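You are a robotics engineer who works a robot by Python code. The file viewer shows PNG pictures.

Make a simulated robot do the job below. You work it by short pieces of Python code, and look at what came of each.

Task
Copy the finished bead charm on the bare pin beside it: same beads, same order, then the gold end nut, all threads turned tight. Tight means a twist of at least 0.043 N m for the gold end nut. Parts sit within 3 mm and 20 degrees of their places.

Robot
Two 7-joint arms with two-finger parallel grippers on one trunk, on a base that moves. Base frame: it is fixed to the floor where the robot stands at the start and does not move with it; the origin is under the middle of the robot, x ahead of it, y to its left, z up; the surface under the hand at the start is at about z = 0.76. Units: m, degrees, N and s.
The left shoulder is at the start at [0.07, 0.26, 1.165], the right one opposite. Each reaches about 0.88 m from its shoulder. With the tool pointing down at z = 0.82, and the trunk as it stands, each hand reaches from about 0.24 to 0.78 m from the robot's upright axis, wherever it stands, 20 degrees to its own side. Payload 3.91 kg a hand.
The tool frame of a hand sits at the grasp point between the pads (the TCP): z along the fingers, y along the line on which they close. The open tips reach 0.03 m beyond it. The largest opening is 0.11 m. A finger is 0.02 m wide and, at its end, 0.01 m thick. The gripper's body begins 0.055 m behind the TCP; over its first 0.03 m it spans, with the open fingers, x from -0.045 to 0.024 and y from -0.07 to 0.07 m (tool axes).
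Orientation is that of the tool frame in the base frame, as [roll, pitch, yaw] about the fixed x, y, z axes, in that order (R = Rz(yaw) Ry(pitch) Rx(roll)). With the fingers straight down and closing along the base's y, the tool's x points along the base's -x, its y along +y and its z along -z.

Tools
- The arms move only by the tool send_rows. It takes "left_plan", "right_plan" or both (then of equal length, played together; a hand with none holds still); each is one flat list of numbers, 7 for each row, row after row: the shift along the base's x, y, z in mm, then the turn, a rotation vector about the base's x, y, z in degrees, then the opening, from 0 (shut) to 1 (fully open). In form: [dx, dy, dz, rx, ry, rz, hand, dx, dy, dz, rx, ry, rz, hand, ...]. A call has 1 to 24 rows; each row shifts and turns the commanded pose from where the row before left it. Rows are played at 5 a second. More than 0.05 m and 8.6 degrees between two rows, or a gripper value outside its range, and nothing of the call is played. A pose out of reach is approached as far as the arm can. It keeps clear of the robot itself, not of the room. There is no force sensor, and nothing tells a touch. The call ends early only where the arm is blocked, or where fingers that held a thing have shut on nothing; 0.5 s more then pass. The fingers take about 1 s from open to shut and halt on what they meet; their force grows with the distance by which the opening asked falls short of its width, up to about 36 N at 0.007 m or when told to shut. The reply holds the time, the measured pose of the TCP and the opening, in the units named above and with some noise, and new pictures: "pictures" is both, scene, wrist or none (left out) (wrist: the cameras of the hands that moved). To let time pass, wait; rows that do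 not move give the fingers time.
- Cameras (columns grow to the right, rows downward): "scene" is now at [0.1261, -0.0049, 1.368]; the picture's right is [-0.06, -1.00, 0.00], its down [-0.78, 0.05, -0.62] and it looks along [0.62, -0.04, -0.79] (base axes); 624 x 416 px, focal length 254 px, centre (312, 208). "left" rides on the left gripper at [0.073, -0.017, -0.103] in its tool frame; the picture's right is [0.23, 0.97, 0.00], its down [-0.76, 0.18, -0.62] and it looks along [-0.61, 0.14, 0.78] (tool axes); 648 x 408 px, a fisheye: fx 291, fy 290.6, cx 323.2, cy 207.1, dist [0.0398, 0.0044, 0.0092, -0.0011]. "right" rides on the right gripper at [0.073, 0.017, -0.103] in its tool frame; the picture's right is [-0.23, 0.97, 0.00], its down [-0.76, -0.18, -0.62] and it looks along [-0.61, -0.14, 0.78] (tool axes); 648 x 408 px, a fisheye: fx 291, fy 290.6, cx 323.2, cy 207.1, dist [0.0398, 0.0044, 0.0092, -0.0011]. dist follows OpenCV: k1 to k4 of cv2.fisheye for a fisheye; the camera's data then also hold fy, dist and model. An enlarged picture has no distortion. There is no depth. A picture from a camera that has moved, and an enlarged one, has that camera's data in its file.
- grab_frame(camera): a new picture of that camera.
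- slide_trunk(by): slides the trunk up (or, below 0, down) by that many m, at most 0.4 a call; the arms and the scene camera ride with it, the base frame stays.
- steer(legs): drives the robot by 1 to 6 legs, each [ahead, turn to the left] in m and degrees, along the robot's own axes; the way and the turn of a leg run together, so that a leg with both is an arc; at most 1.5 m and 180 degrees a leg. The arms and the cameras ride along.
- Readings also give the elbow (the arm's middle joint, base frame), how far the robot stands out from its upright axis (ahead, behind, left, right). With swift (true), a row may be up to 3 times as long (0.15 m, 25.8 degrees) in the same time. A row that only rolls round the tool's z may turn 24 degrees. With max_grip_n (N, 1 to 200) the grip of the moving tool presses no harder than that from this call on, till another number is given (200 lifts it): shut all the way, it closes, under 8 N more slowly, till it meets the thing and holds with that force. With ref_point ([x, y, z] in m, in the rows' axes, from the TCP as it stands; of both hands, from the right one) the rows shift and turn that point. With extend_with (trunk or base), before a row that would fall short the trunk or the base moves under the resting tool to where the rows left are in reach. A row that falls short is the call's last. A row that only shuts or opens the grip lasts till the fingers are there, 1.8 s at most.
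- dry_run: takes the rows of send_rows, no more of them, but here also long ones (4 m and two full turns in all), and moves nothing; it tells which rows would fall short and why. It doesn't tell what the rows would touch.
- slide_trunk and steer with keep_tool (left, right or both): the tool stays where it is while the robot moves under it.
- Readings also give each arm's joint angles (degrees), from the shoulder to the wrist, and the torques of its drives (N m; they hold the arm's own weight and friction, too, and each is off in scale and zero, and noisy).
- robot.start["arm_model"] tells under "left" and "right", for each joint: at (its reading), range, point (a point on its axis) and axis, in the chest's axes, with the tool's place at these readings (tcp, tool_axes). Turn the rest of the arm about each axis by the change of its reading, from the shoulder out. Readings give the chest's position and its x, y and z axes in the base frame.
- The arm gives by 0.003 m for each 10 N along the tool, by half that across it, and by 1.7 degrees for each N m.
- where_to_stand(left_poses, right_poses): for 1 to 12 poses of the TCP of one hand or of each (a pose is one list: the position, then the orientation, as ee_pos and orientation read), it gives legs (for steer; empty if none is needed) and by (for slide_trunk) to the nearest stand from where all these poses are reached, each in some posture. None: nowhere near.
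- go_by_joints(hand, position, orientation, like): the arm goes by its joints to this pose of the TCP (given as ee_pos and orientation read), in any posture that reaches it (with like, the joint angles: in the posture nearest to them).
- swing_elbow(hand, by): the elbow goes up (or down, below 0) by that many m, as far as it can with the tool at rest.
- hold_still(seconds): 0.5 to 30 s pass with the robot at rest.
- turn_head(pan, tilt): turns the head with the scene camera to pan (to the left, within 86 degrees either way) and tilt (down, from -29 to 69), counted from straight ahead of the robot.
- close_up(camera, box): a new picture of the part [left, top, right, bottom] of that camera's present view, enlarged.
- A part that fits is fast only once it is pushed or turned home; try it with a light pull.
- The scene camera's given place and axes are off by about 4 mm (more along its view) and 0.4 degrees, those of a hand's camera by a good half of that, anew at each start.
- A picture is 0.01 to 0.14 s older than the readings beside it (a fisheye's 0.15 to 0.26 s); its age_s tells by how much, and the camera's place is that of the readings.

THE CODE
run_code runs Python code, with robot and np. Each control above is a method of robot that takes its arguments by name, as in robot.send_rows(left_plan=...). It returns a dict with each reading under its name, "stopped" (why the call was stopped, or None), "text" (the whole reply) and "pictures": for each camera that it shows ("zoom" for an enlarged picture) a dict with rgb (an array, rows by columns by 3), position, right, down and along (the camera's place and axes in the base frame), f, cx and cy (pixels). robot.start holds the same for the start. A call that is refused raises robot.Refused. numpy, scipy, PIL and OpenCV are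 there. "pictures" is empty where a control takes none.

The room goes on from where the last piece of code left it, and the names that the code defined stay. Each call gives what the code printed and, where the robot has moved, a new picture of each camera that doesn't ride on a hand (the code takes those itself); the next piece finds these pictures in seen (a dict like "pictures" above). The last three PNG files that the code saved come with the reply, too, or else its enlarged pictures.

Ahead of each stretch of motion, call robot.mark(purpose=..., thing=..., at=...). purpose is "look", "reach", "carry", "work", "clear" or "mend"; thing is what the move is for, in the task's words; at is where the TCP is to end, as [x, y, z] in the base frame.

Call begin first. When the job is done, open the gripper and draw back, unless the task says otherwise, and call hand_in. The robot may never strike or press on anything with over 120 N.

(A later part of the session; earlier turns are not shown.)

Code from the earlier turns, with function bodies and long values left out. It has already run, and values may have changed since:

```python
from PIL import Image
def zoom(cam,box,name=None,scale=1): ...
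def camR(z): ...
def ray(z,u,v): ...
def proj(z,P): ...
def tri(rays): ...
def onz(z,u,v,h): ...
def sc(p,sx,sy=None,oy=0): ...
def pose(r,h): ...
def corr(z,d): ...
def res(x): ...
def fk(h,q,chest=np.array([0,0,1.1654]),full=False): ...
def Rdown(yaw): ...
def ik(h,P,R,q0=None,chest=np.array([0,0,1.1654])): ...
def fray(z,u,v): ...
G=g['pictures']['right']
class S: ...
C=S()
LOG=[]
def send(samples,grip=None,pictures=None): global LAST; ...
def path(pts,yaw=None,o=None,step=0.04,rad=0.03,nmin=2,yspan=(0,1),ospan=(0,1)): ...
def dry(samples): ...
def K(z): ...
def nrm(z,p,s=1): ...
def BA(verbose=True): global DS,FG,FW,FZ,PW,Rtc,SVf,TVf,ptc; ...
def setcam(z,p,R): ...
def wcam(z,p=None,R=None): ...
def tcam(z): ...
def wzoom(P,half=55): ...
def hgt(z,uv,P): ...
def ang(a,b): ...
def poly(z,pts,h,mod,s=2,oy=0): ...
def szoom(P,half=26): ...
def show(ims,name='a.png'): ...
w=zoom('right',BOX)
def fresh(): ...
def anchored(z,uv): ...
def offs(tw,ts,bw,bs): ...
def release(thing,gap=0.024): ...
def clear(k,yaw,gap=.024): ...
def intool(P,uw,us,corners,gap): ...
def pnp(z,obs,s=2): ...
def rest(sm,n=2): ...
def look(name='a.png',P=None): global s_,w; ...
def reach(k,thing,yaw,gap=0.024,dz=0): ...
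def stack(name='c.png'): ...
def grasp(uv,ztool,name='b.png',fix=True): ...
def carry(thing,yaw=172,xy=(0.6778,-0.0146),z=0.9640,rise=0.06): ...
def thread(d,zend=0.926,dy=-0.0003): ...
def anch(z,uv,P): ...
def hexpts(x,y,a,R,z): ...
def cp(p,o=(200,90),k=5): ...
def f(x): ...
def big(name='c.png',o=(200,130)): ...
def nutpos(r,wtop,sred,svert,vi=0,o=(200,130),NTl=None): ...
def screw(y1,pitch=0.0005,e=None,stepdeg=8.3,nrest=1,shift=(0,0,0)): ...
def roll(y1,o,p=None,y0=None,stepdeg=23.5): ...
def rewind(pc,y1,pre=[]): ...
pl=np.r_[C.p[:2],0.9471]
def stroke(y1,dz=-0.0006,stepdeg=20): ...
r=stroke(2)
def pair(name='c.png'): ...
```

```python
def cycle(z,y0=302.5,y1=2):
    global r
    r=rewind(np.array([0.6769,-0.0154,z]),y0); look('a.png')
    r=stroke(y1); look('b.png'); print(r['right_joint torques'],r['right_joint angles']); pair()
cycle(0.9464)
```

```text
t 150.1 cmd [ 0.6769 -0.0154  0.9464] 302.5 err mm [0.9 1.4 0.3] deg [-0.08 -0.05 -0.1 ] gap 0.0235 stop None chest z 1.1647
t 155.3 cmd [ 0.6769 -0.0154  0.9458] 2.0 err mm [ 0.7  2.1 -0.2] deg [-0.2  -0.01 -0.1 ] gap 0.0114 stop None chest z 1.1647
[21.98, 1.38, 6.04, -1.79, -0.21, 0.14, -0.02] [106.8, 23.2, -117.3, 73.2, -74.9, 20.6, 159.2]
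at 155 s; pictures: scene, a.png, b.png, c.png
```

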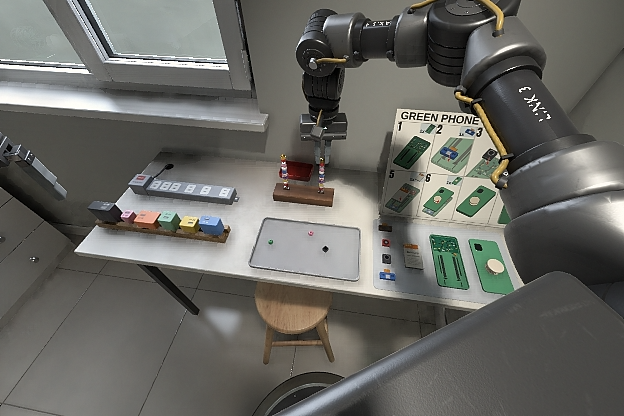

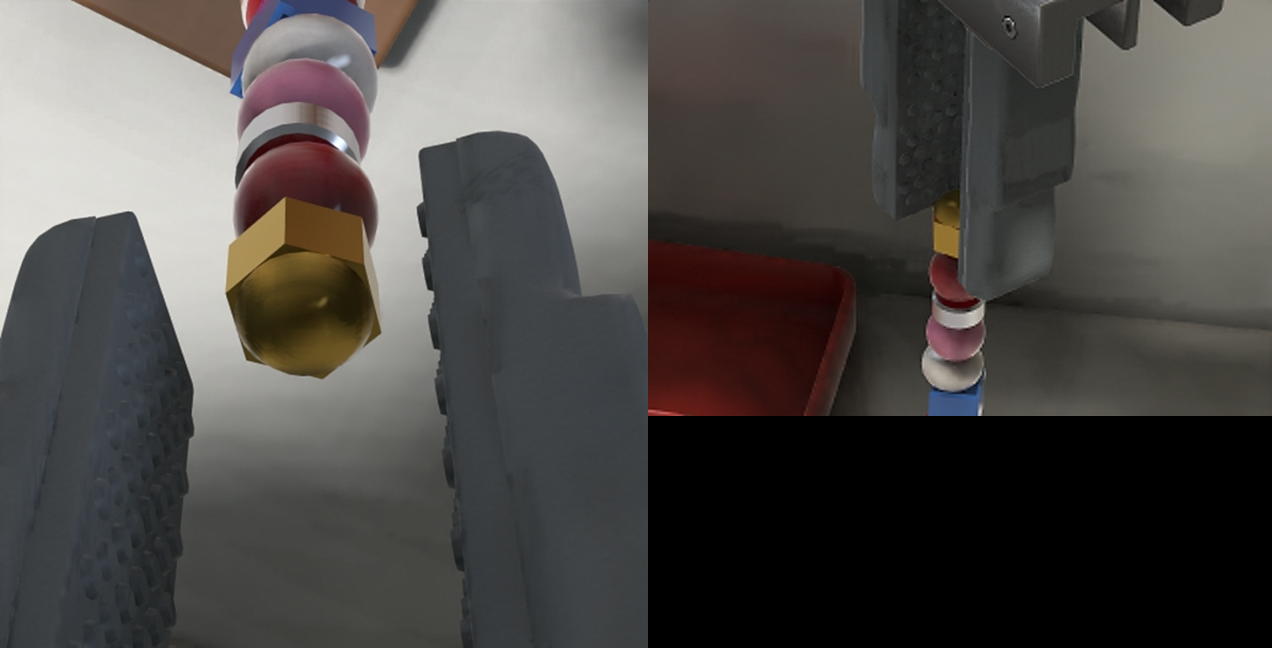

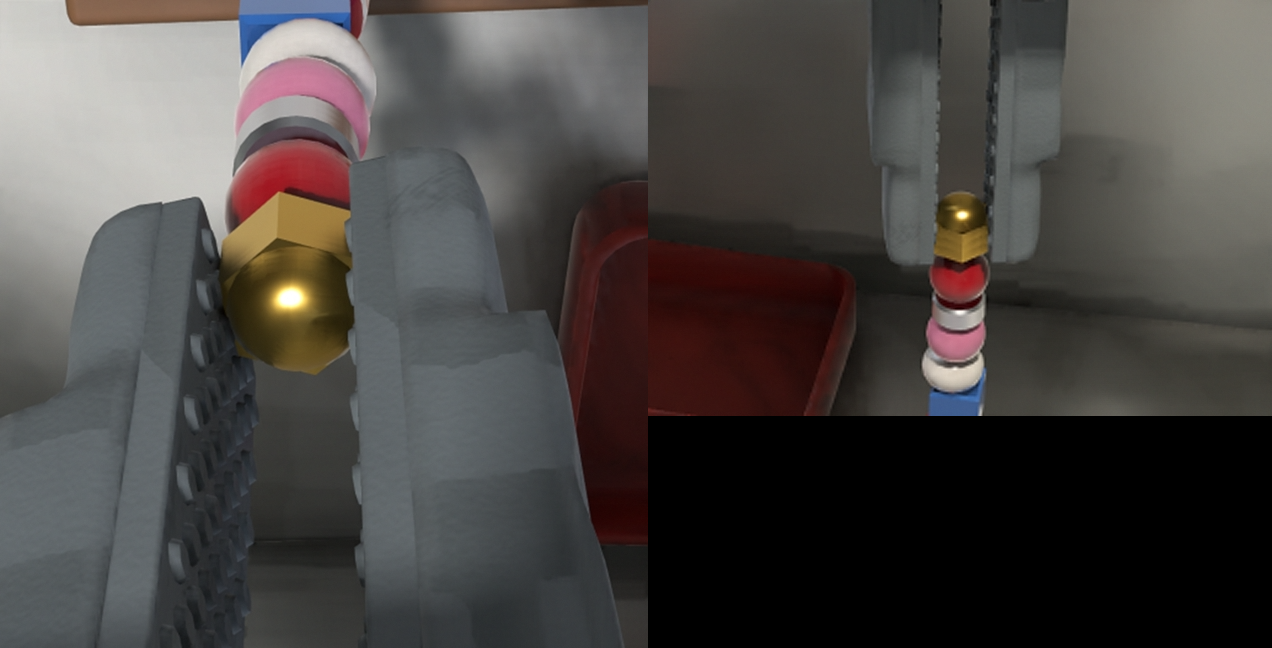

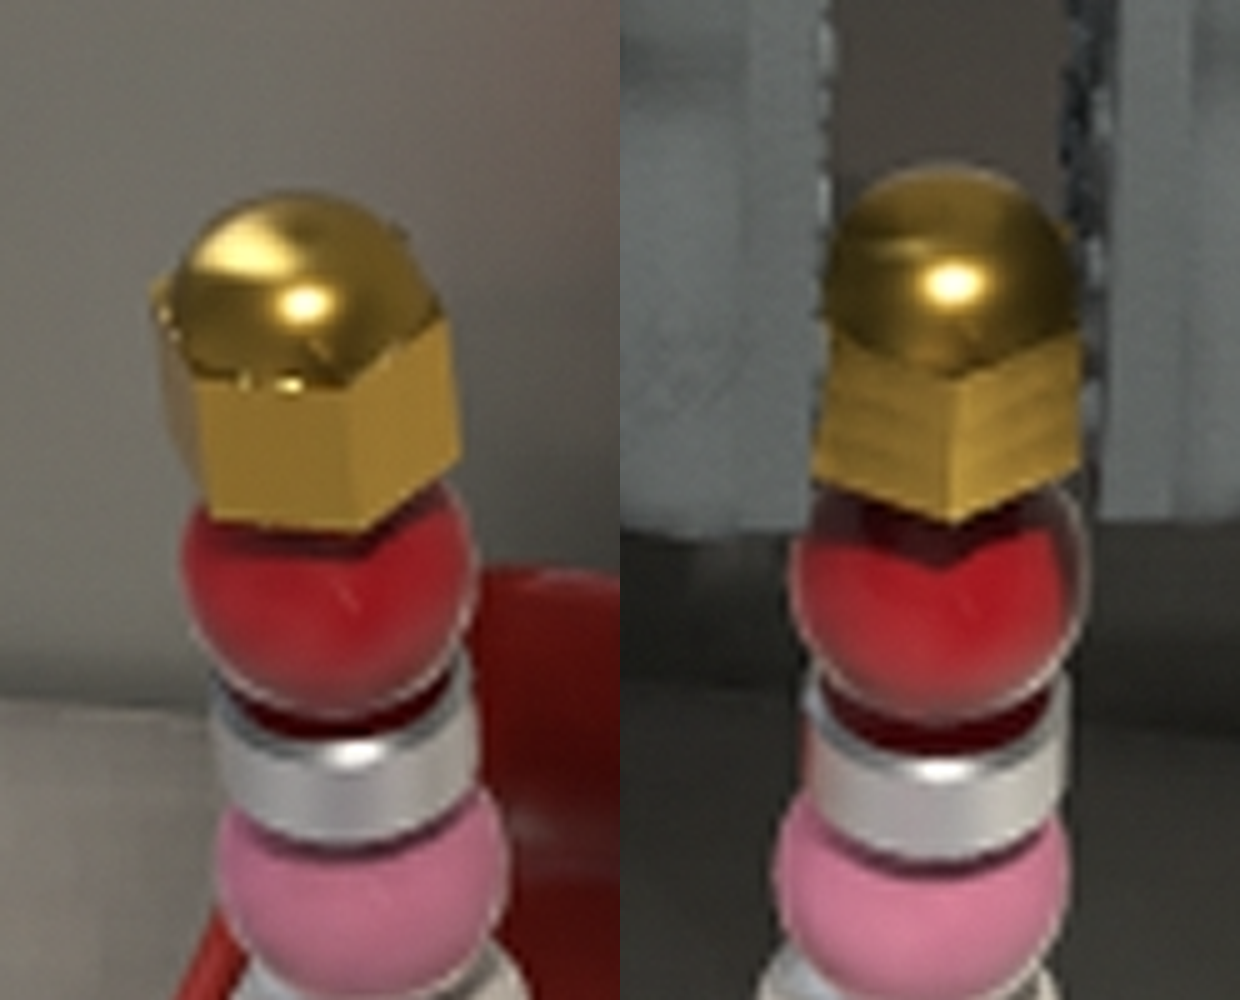

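```python
cycle(0.9457)
```

```text
t 159.1 cmd [ 0.6769 -0.0154  0.9457] 302.5 err mm [ 0.3  1.7 -0.1] deg [-0.2  -0.25 -0.1 ] gap 0.0234 stop None chest z 1.1648
t 164.3 cmd [ 0.6769 -0.0154  0.9451] 2.0 err mm [0.1 2.3 0.3] deg [-0.2   0.09 -0.5 ] gap 0.0117 stop None chest z 1.1645
[22.11, -0.02, 5.52, -2.0, -0.2, -0.08, -0.11] [107.2, 23.2, -118.3, 73.6, -74.0, 21.0, 160.0]
at 164 s; pictures: scene, a.png, b.png, c.png
```

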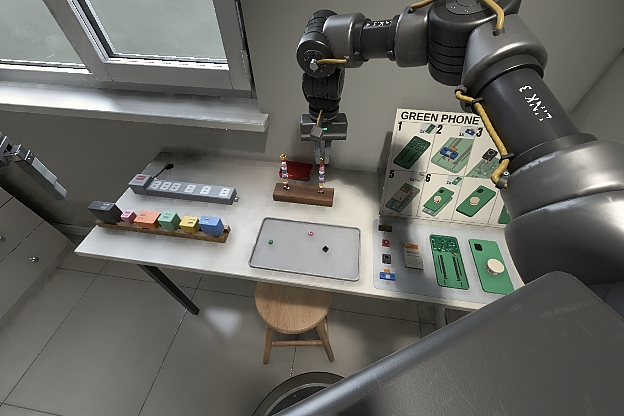

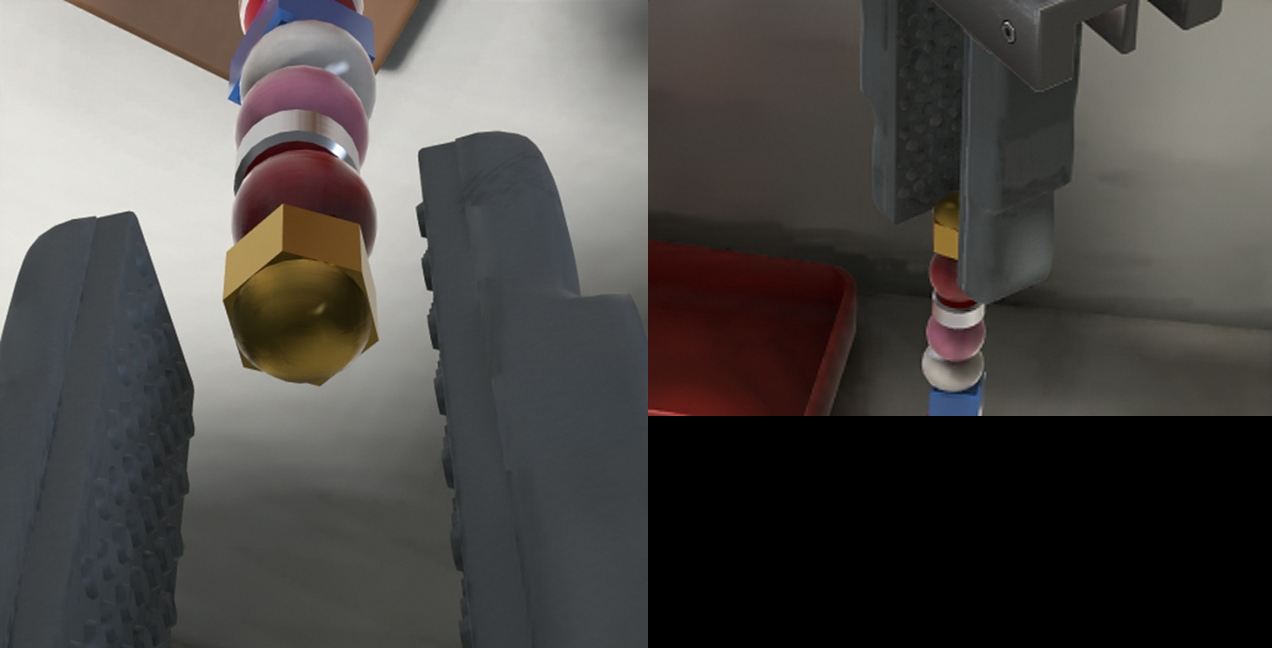

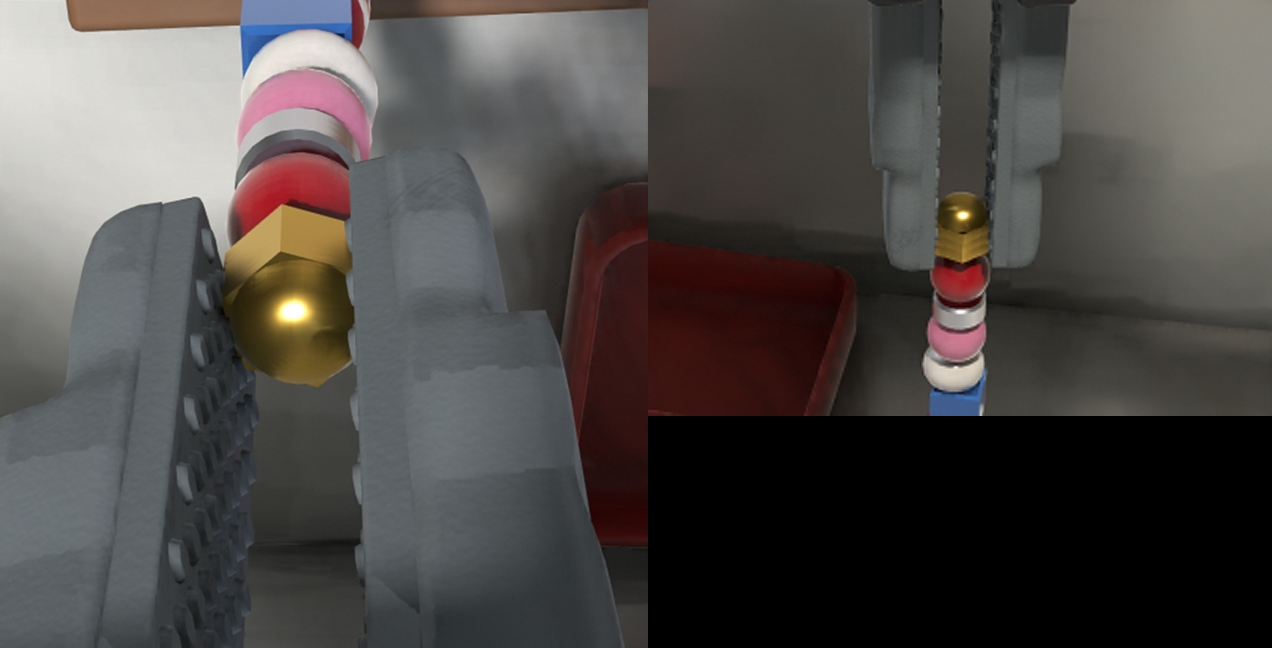

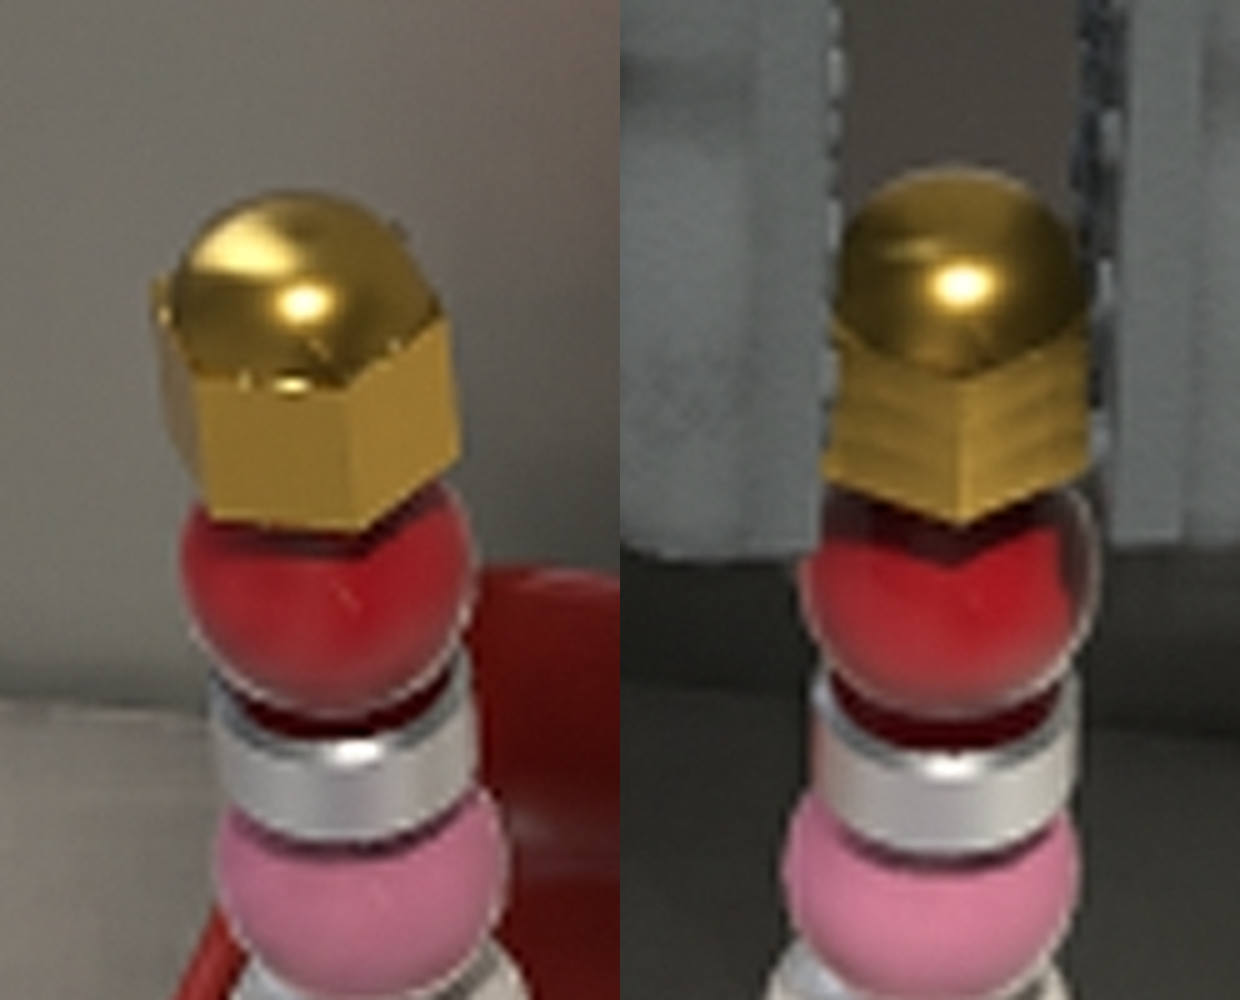

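```python
cycle(0.9453)
```

```text
t 168.1 cmd [ 0.6769 -0.0154  0.9453] 302.5 err mm [0.2 2.1 0. ] deg [-0.03 -0.14 -0.3 ] gap 0.0237 stop None chest z 1.1655
t 173.3 cmd [ 0.6769 -0.0154  0.9447] 2.0 err mm [0.  2.3 0.2] deg [-0.1 -0.   0. ] gap 0.0133 stop None chest z 1.165
[22.69, 1.07, 6.26, -2.38, -0.05, 0.14, -0.05] [107.0, 23.3, -117.8, 73.5, -74.3, 20.7, 159.4]
at 173 s; pictures: scene, a.png, b.png, c.png
```

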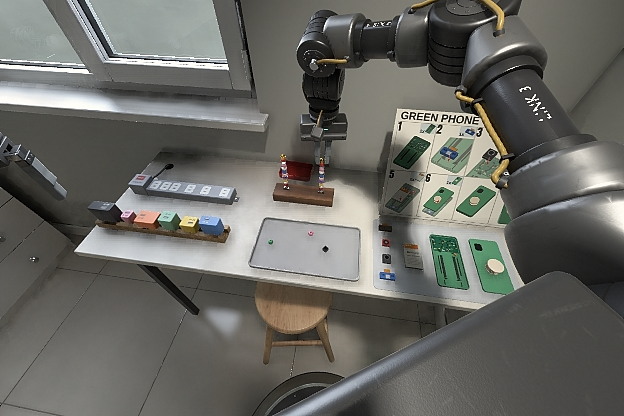

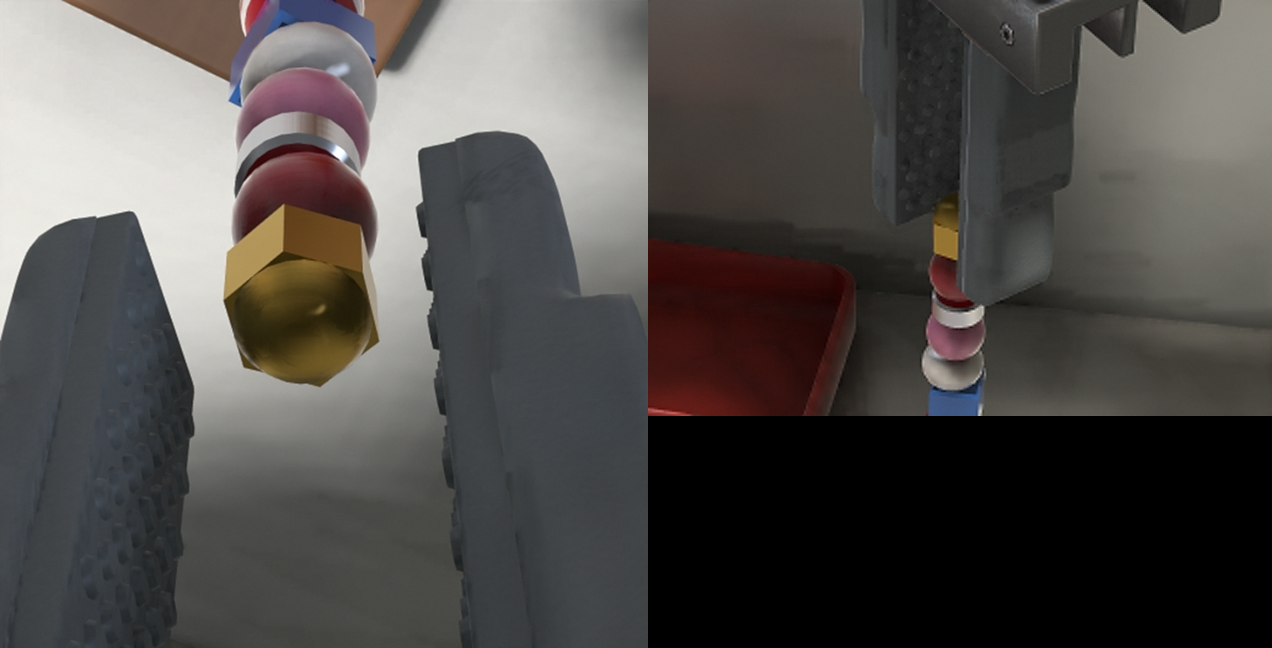

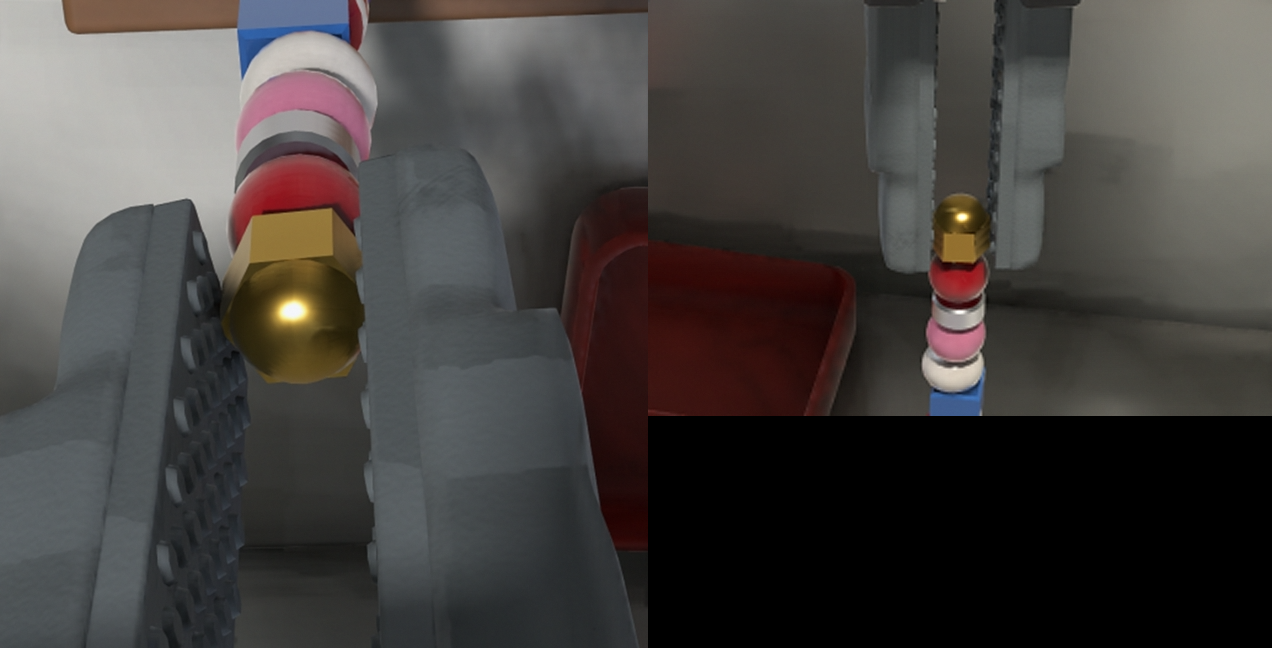

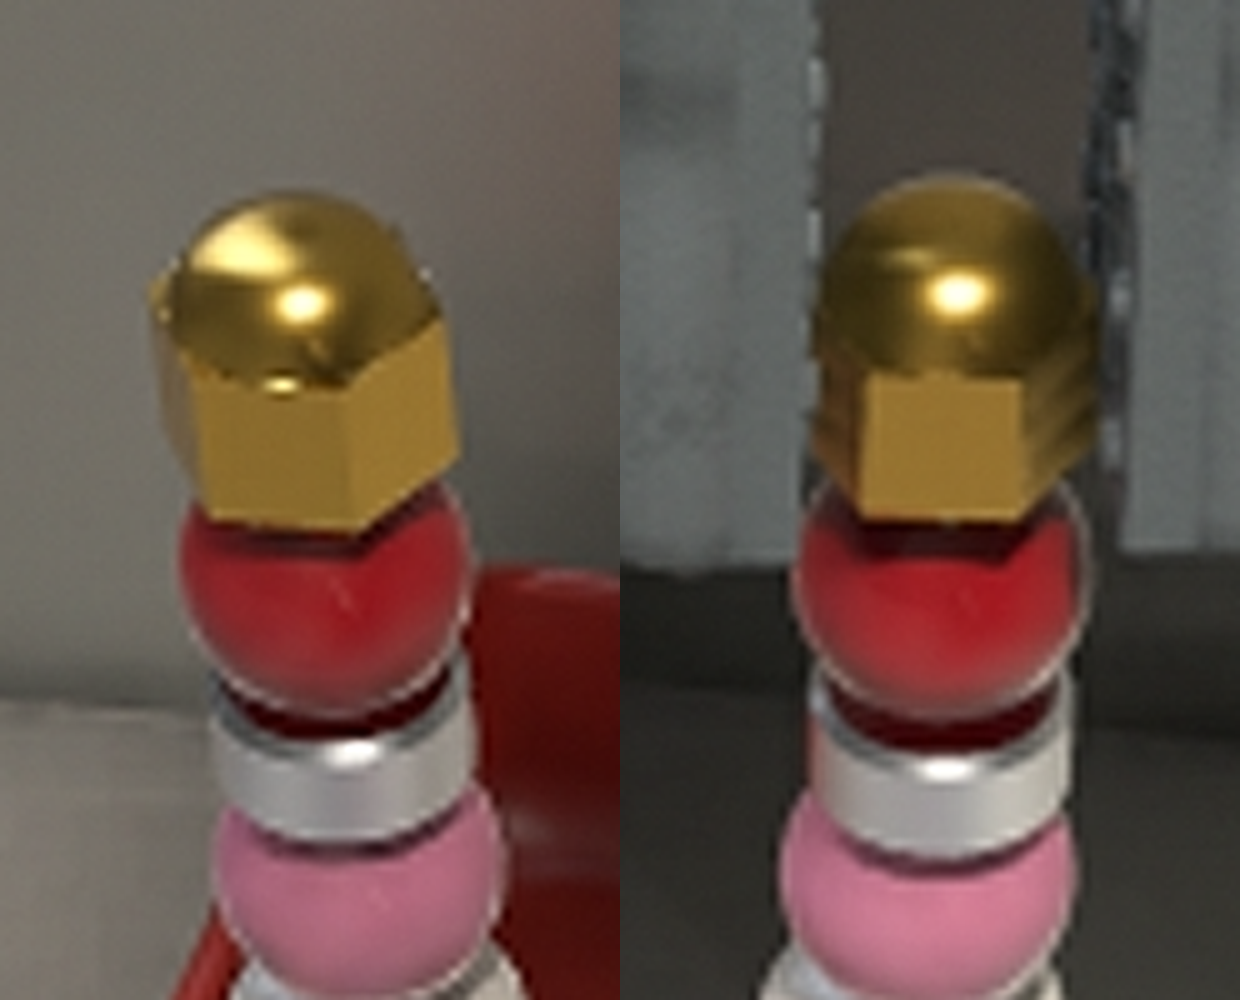

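```python
t7=np.array([rr['right_joint torques'][6] for p,y,rr in LOG]); print(len(t7),t7.mean(),t7.std())
T=tcam(w)
def nutang(pts,z=0.029):
    c=[onz(tcam(w),*p,z) for p in pts]; return [round(ang(c[i-1],c[i])%60,1) for i in range(1,len(c))]
print('nut edges in tool',nutang([(252,216),(332,209)]),nutang([(249,262),(333,255)],.0207),nutang([(267,383),(349,375)],.0207))
ts=[robot.hold_still(seconds=0.5)['right_joint torques'][6] for _ in range(6)]; print(ts,np.mean(ts))
look('a.png'); stack('b.png'); zoom('right',[280,60,370,150],'c.png',1.5)
```

```text
75 -0.05973333333333334 0.060442222181371054
nut edges in tool [np.float64(37.7)] [np.float64(37.9)] [np.float64(36.6)]
[-0.05, -0.03, -0.1, -0.14, -0.04, -0.06] -0.06999999999999999
at 176 s; pictures: scene, a.png, b.png, c.png
```

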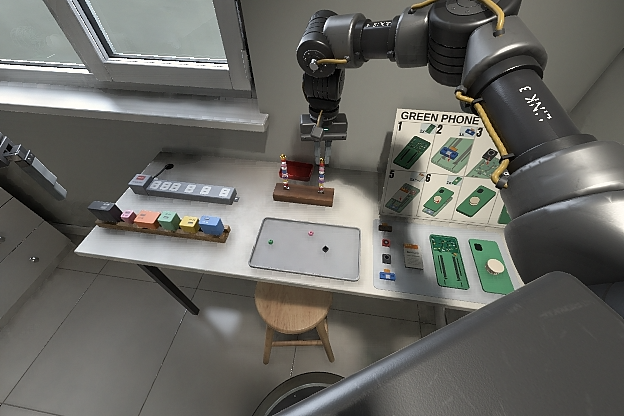

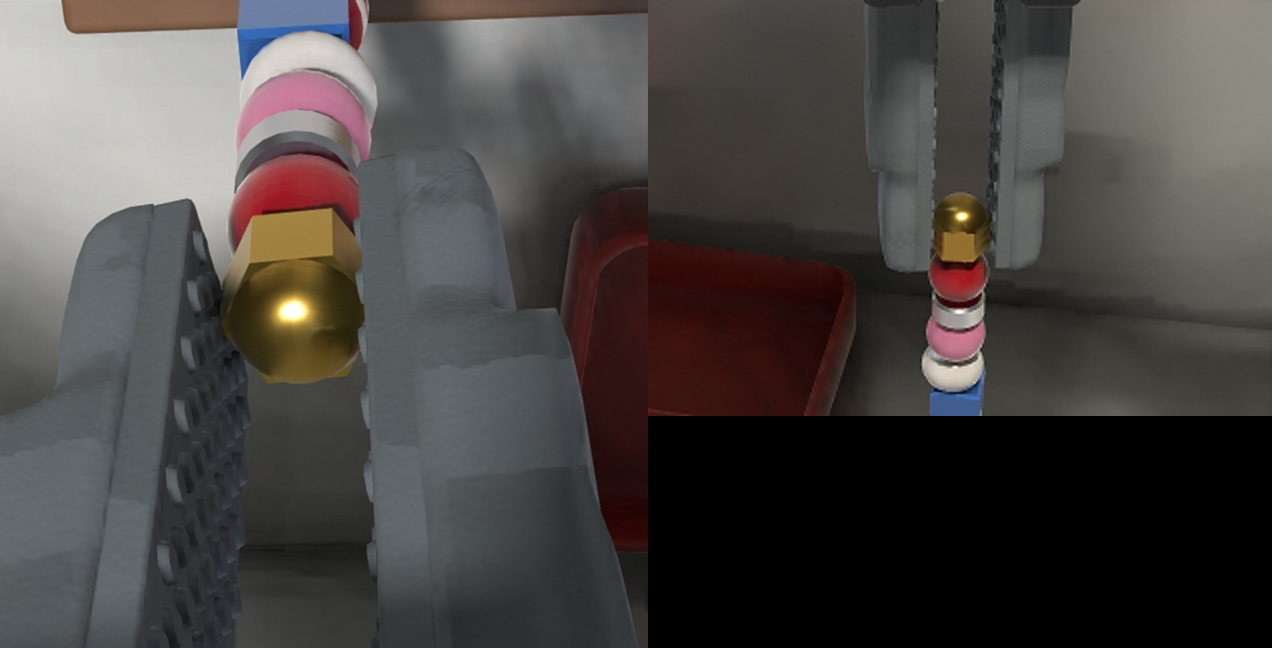

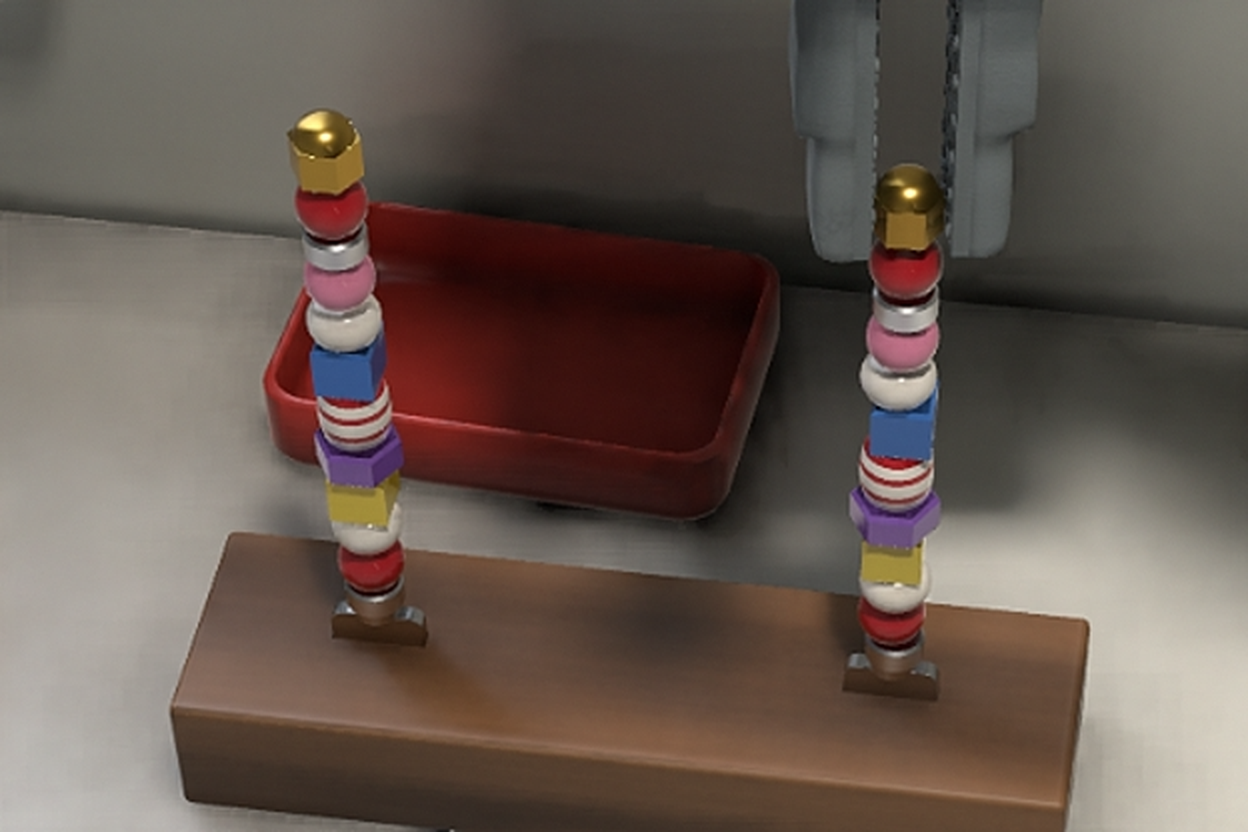

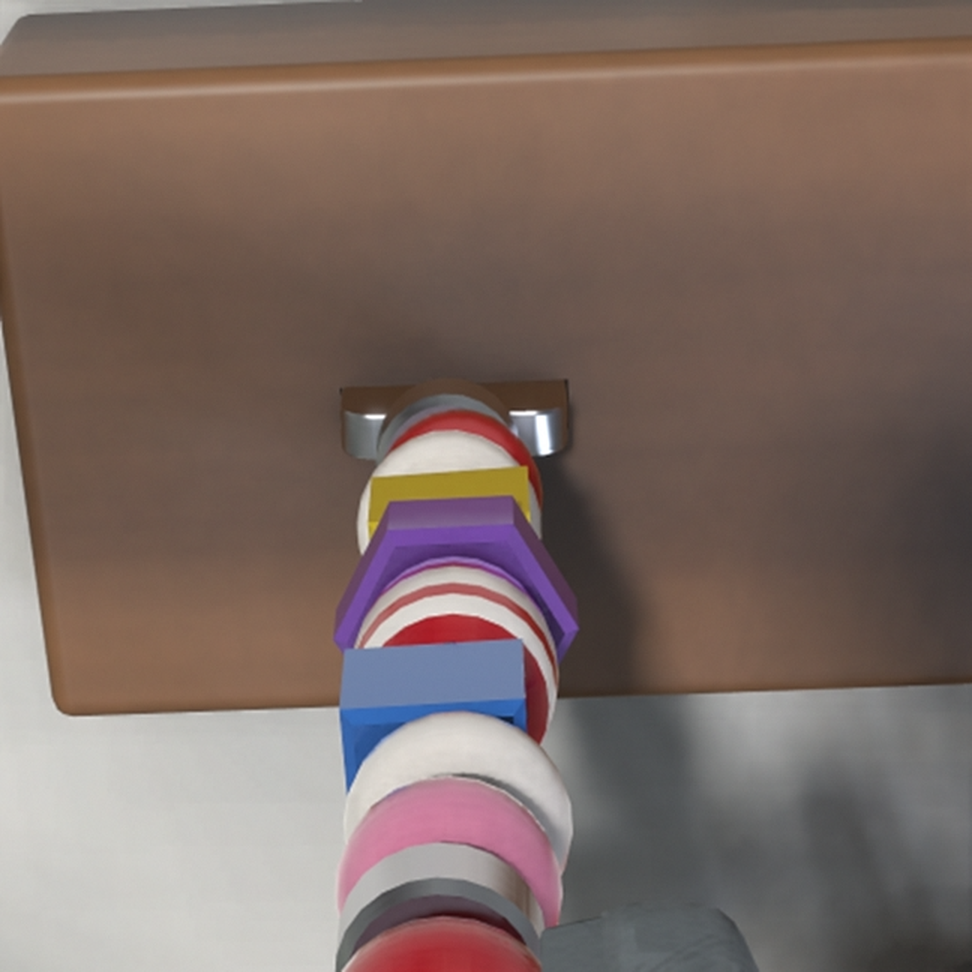

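```python
pc=np.array([0.6769,-0.0153,0.9449]); o=0.020/.11
robot.mark(purpose='work',thing='gold end nut',at=[float(v) for v in pc])
r=send(rest([(C.p.copy(),2,o),(pc,9,o),(pc,24.5,o)],1))
r=send([(pc,24.5,0.0)],grip=15); look('a.png')
r=send([(pc,y,0.0) for y in (21.5,18.5,15.5,12.5)]); print(r['right_joint torques'])
ts=[]
for _ in range(4):
    q=robot.hold_still(seconds=0.5); ts.append((q['right_joint torques'][6],q['right_finger_gap'],q['right_orientation'][2]))
print(ts); look('b.png'); pair()
```

```text
t 178.1 cmd [ 0.6769 -0.0153  0.9449] 24.5 err mm [1.6 1.6 1.1] deg [ 0.   0.  -0.3] gap 0.0192 stop None chest z 1.165
t 178.9 cmd [ 0.6769 -0.0153  0.9449] 24.5 err mm [1.9 1.7 0.8] deg [ 0.   0.  -0.3] gap 0.0116 stop None chest z 1.165
t 180.1 cmd [ 0.6769 -0.0153  0.9449] 12.5 err mm [1.4 1.6 0.8] deg [-0.12  0.08 -0.2 ] gap 0.0123 stop None chest z 1.165
[22.34, 1.09, 6.57, -2.5, -0.25, -0.08, 0.04]
[(0.0, 0.0122, -167.6), (-0.03, 0.0122, -167.6), (-0.01, 0.0123, -167.6), (0.03, 0.0123, -167.6)]
at 182 s; pictures: scene, a.png, b.png, c.png
```

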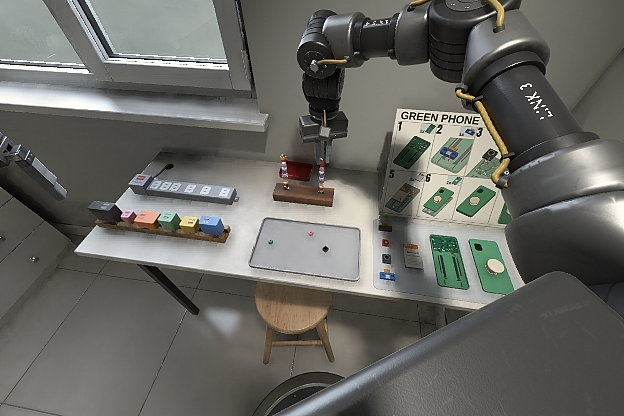

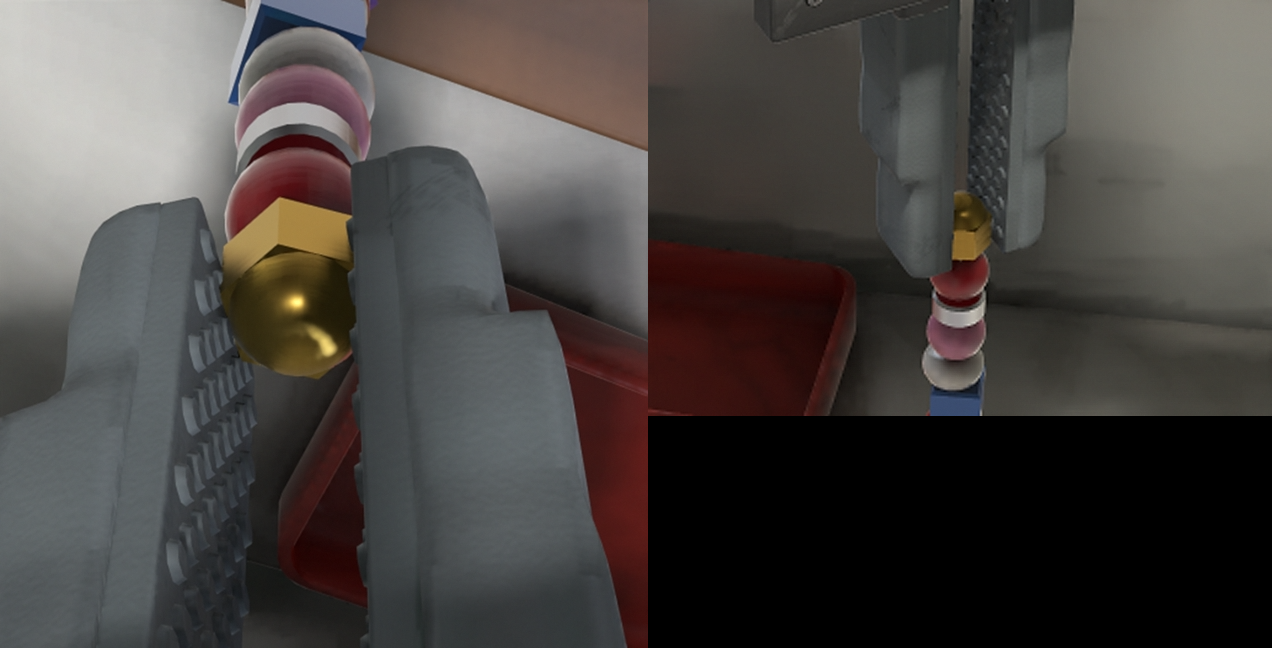

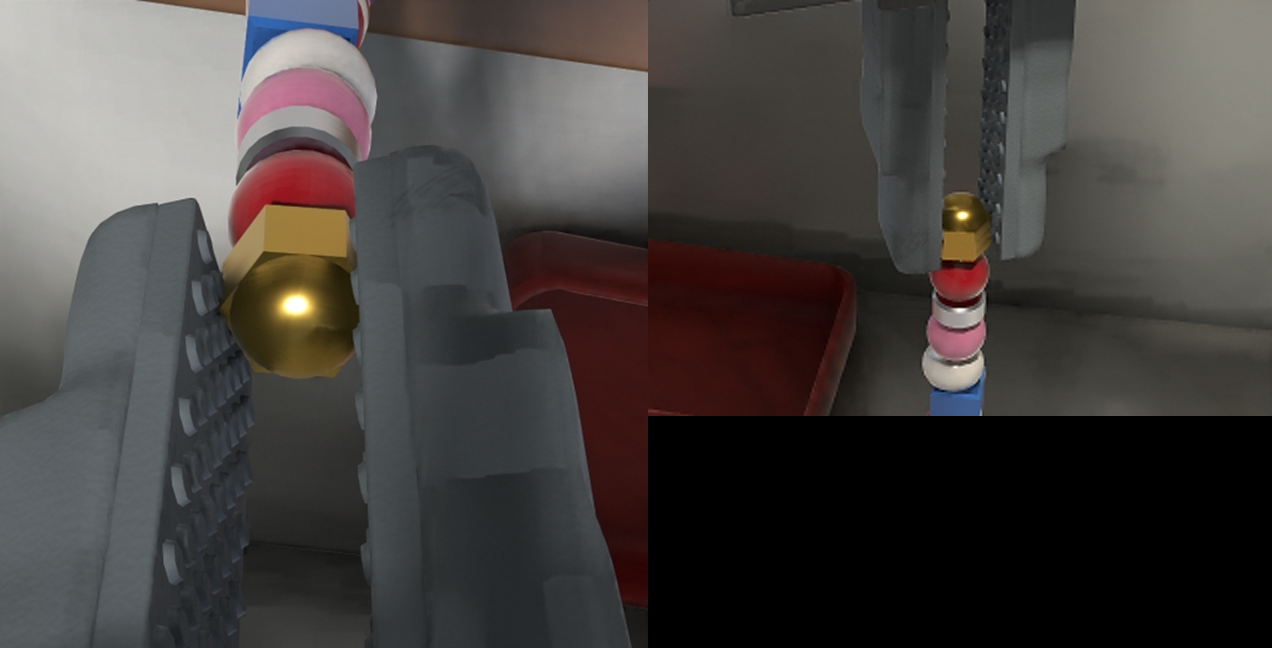

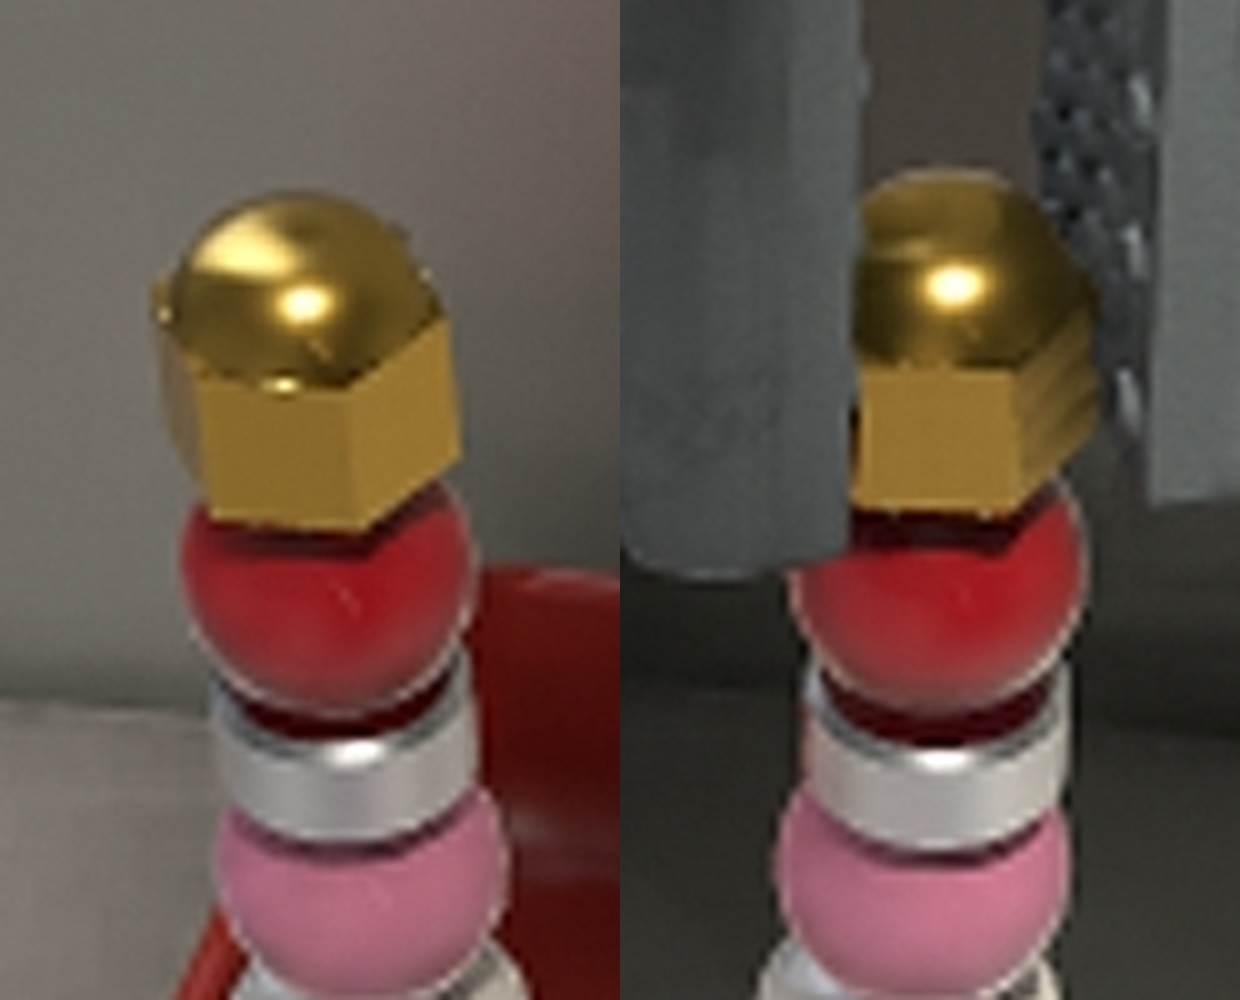

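```python
a=nutang([(266,205),(347,210)])+nutang([(263,251),(347,256)],.0207); print(a,'nut yaw',(12.4-np.mean(a))%60)
E=np.array([0.60,-0.10,1.08])
robot.mark(purpose='clear',thing='gold end nut',at=[float(v) for v in E])
o=0.04/.11
sm=[(C.p.copy(),C.yaw,o)]; C.o=o
sm+=path([C.p+[0,0,.06],E],o=o,rad=0.025,step=0.03)
print(dry(sm)); r=send(rest(sm,1))
stack('a.png'); pair('b.png')
z=szoom(np.array([.55,.03,.77]),half=95); Image.fromarray(z['rgb']).resize((1248,832),Image.LANCZOS).save('c.png')
```

```text
[np.float64(47.2), np.float64(47.1)] nut yaw 25.249999999999993
every row is in reach
t 184.9 cmd [ 0.6  -0.1   1.08] 12.5 err mm [ 2.3 -0.3  0.3] deg [-0.12  0.08 -0.6 ] gap 0.0409 stop None chest z 1.1667
at 185 s; pictures: scene, a.png, b.png, c.png
```

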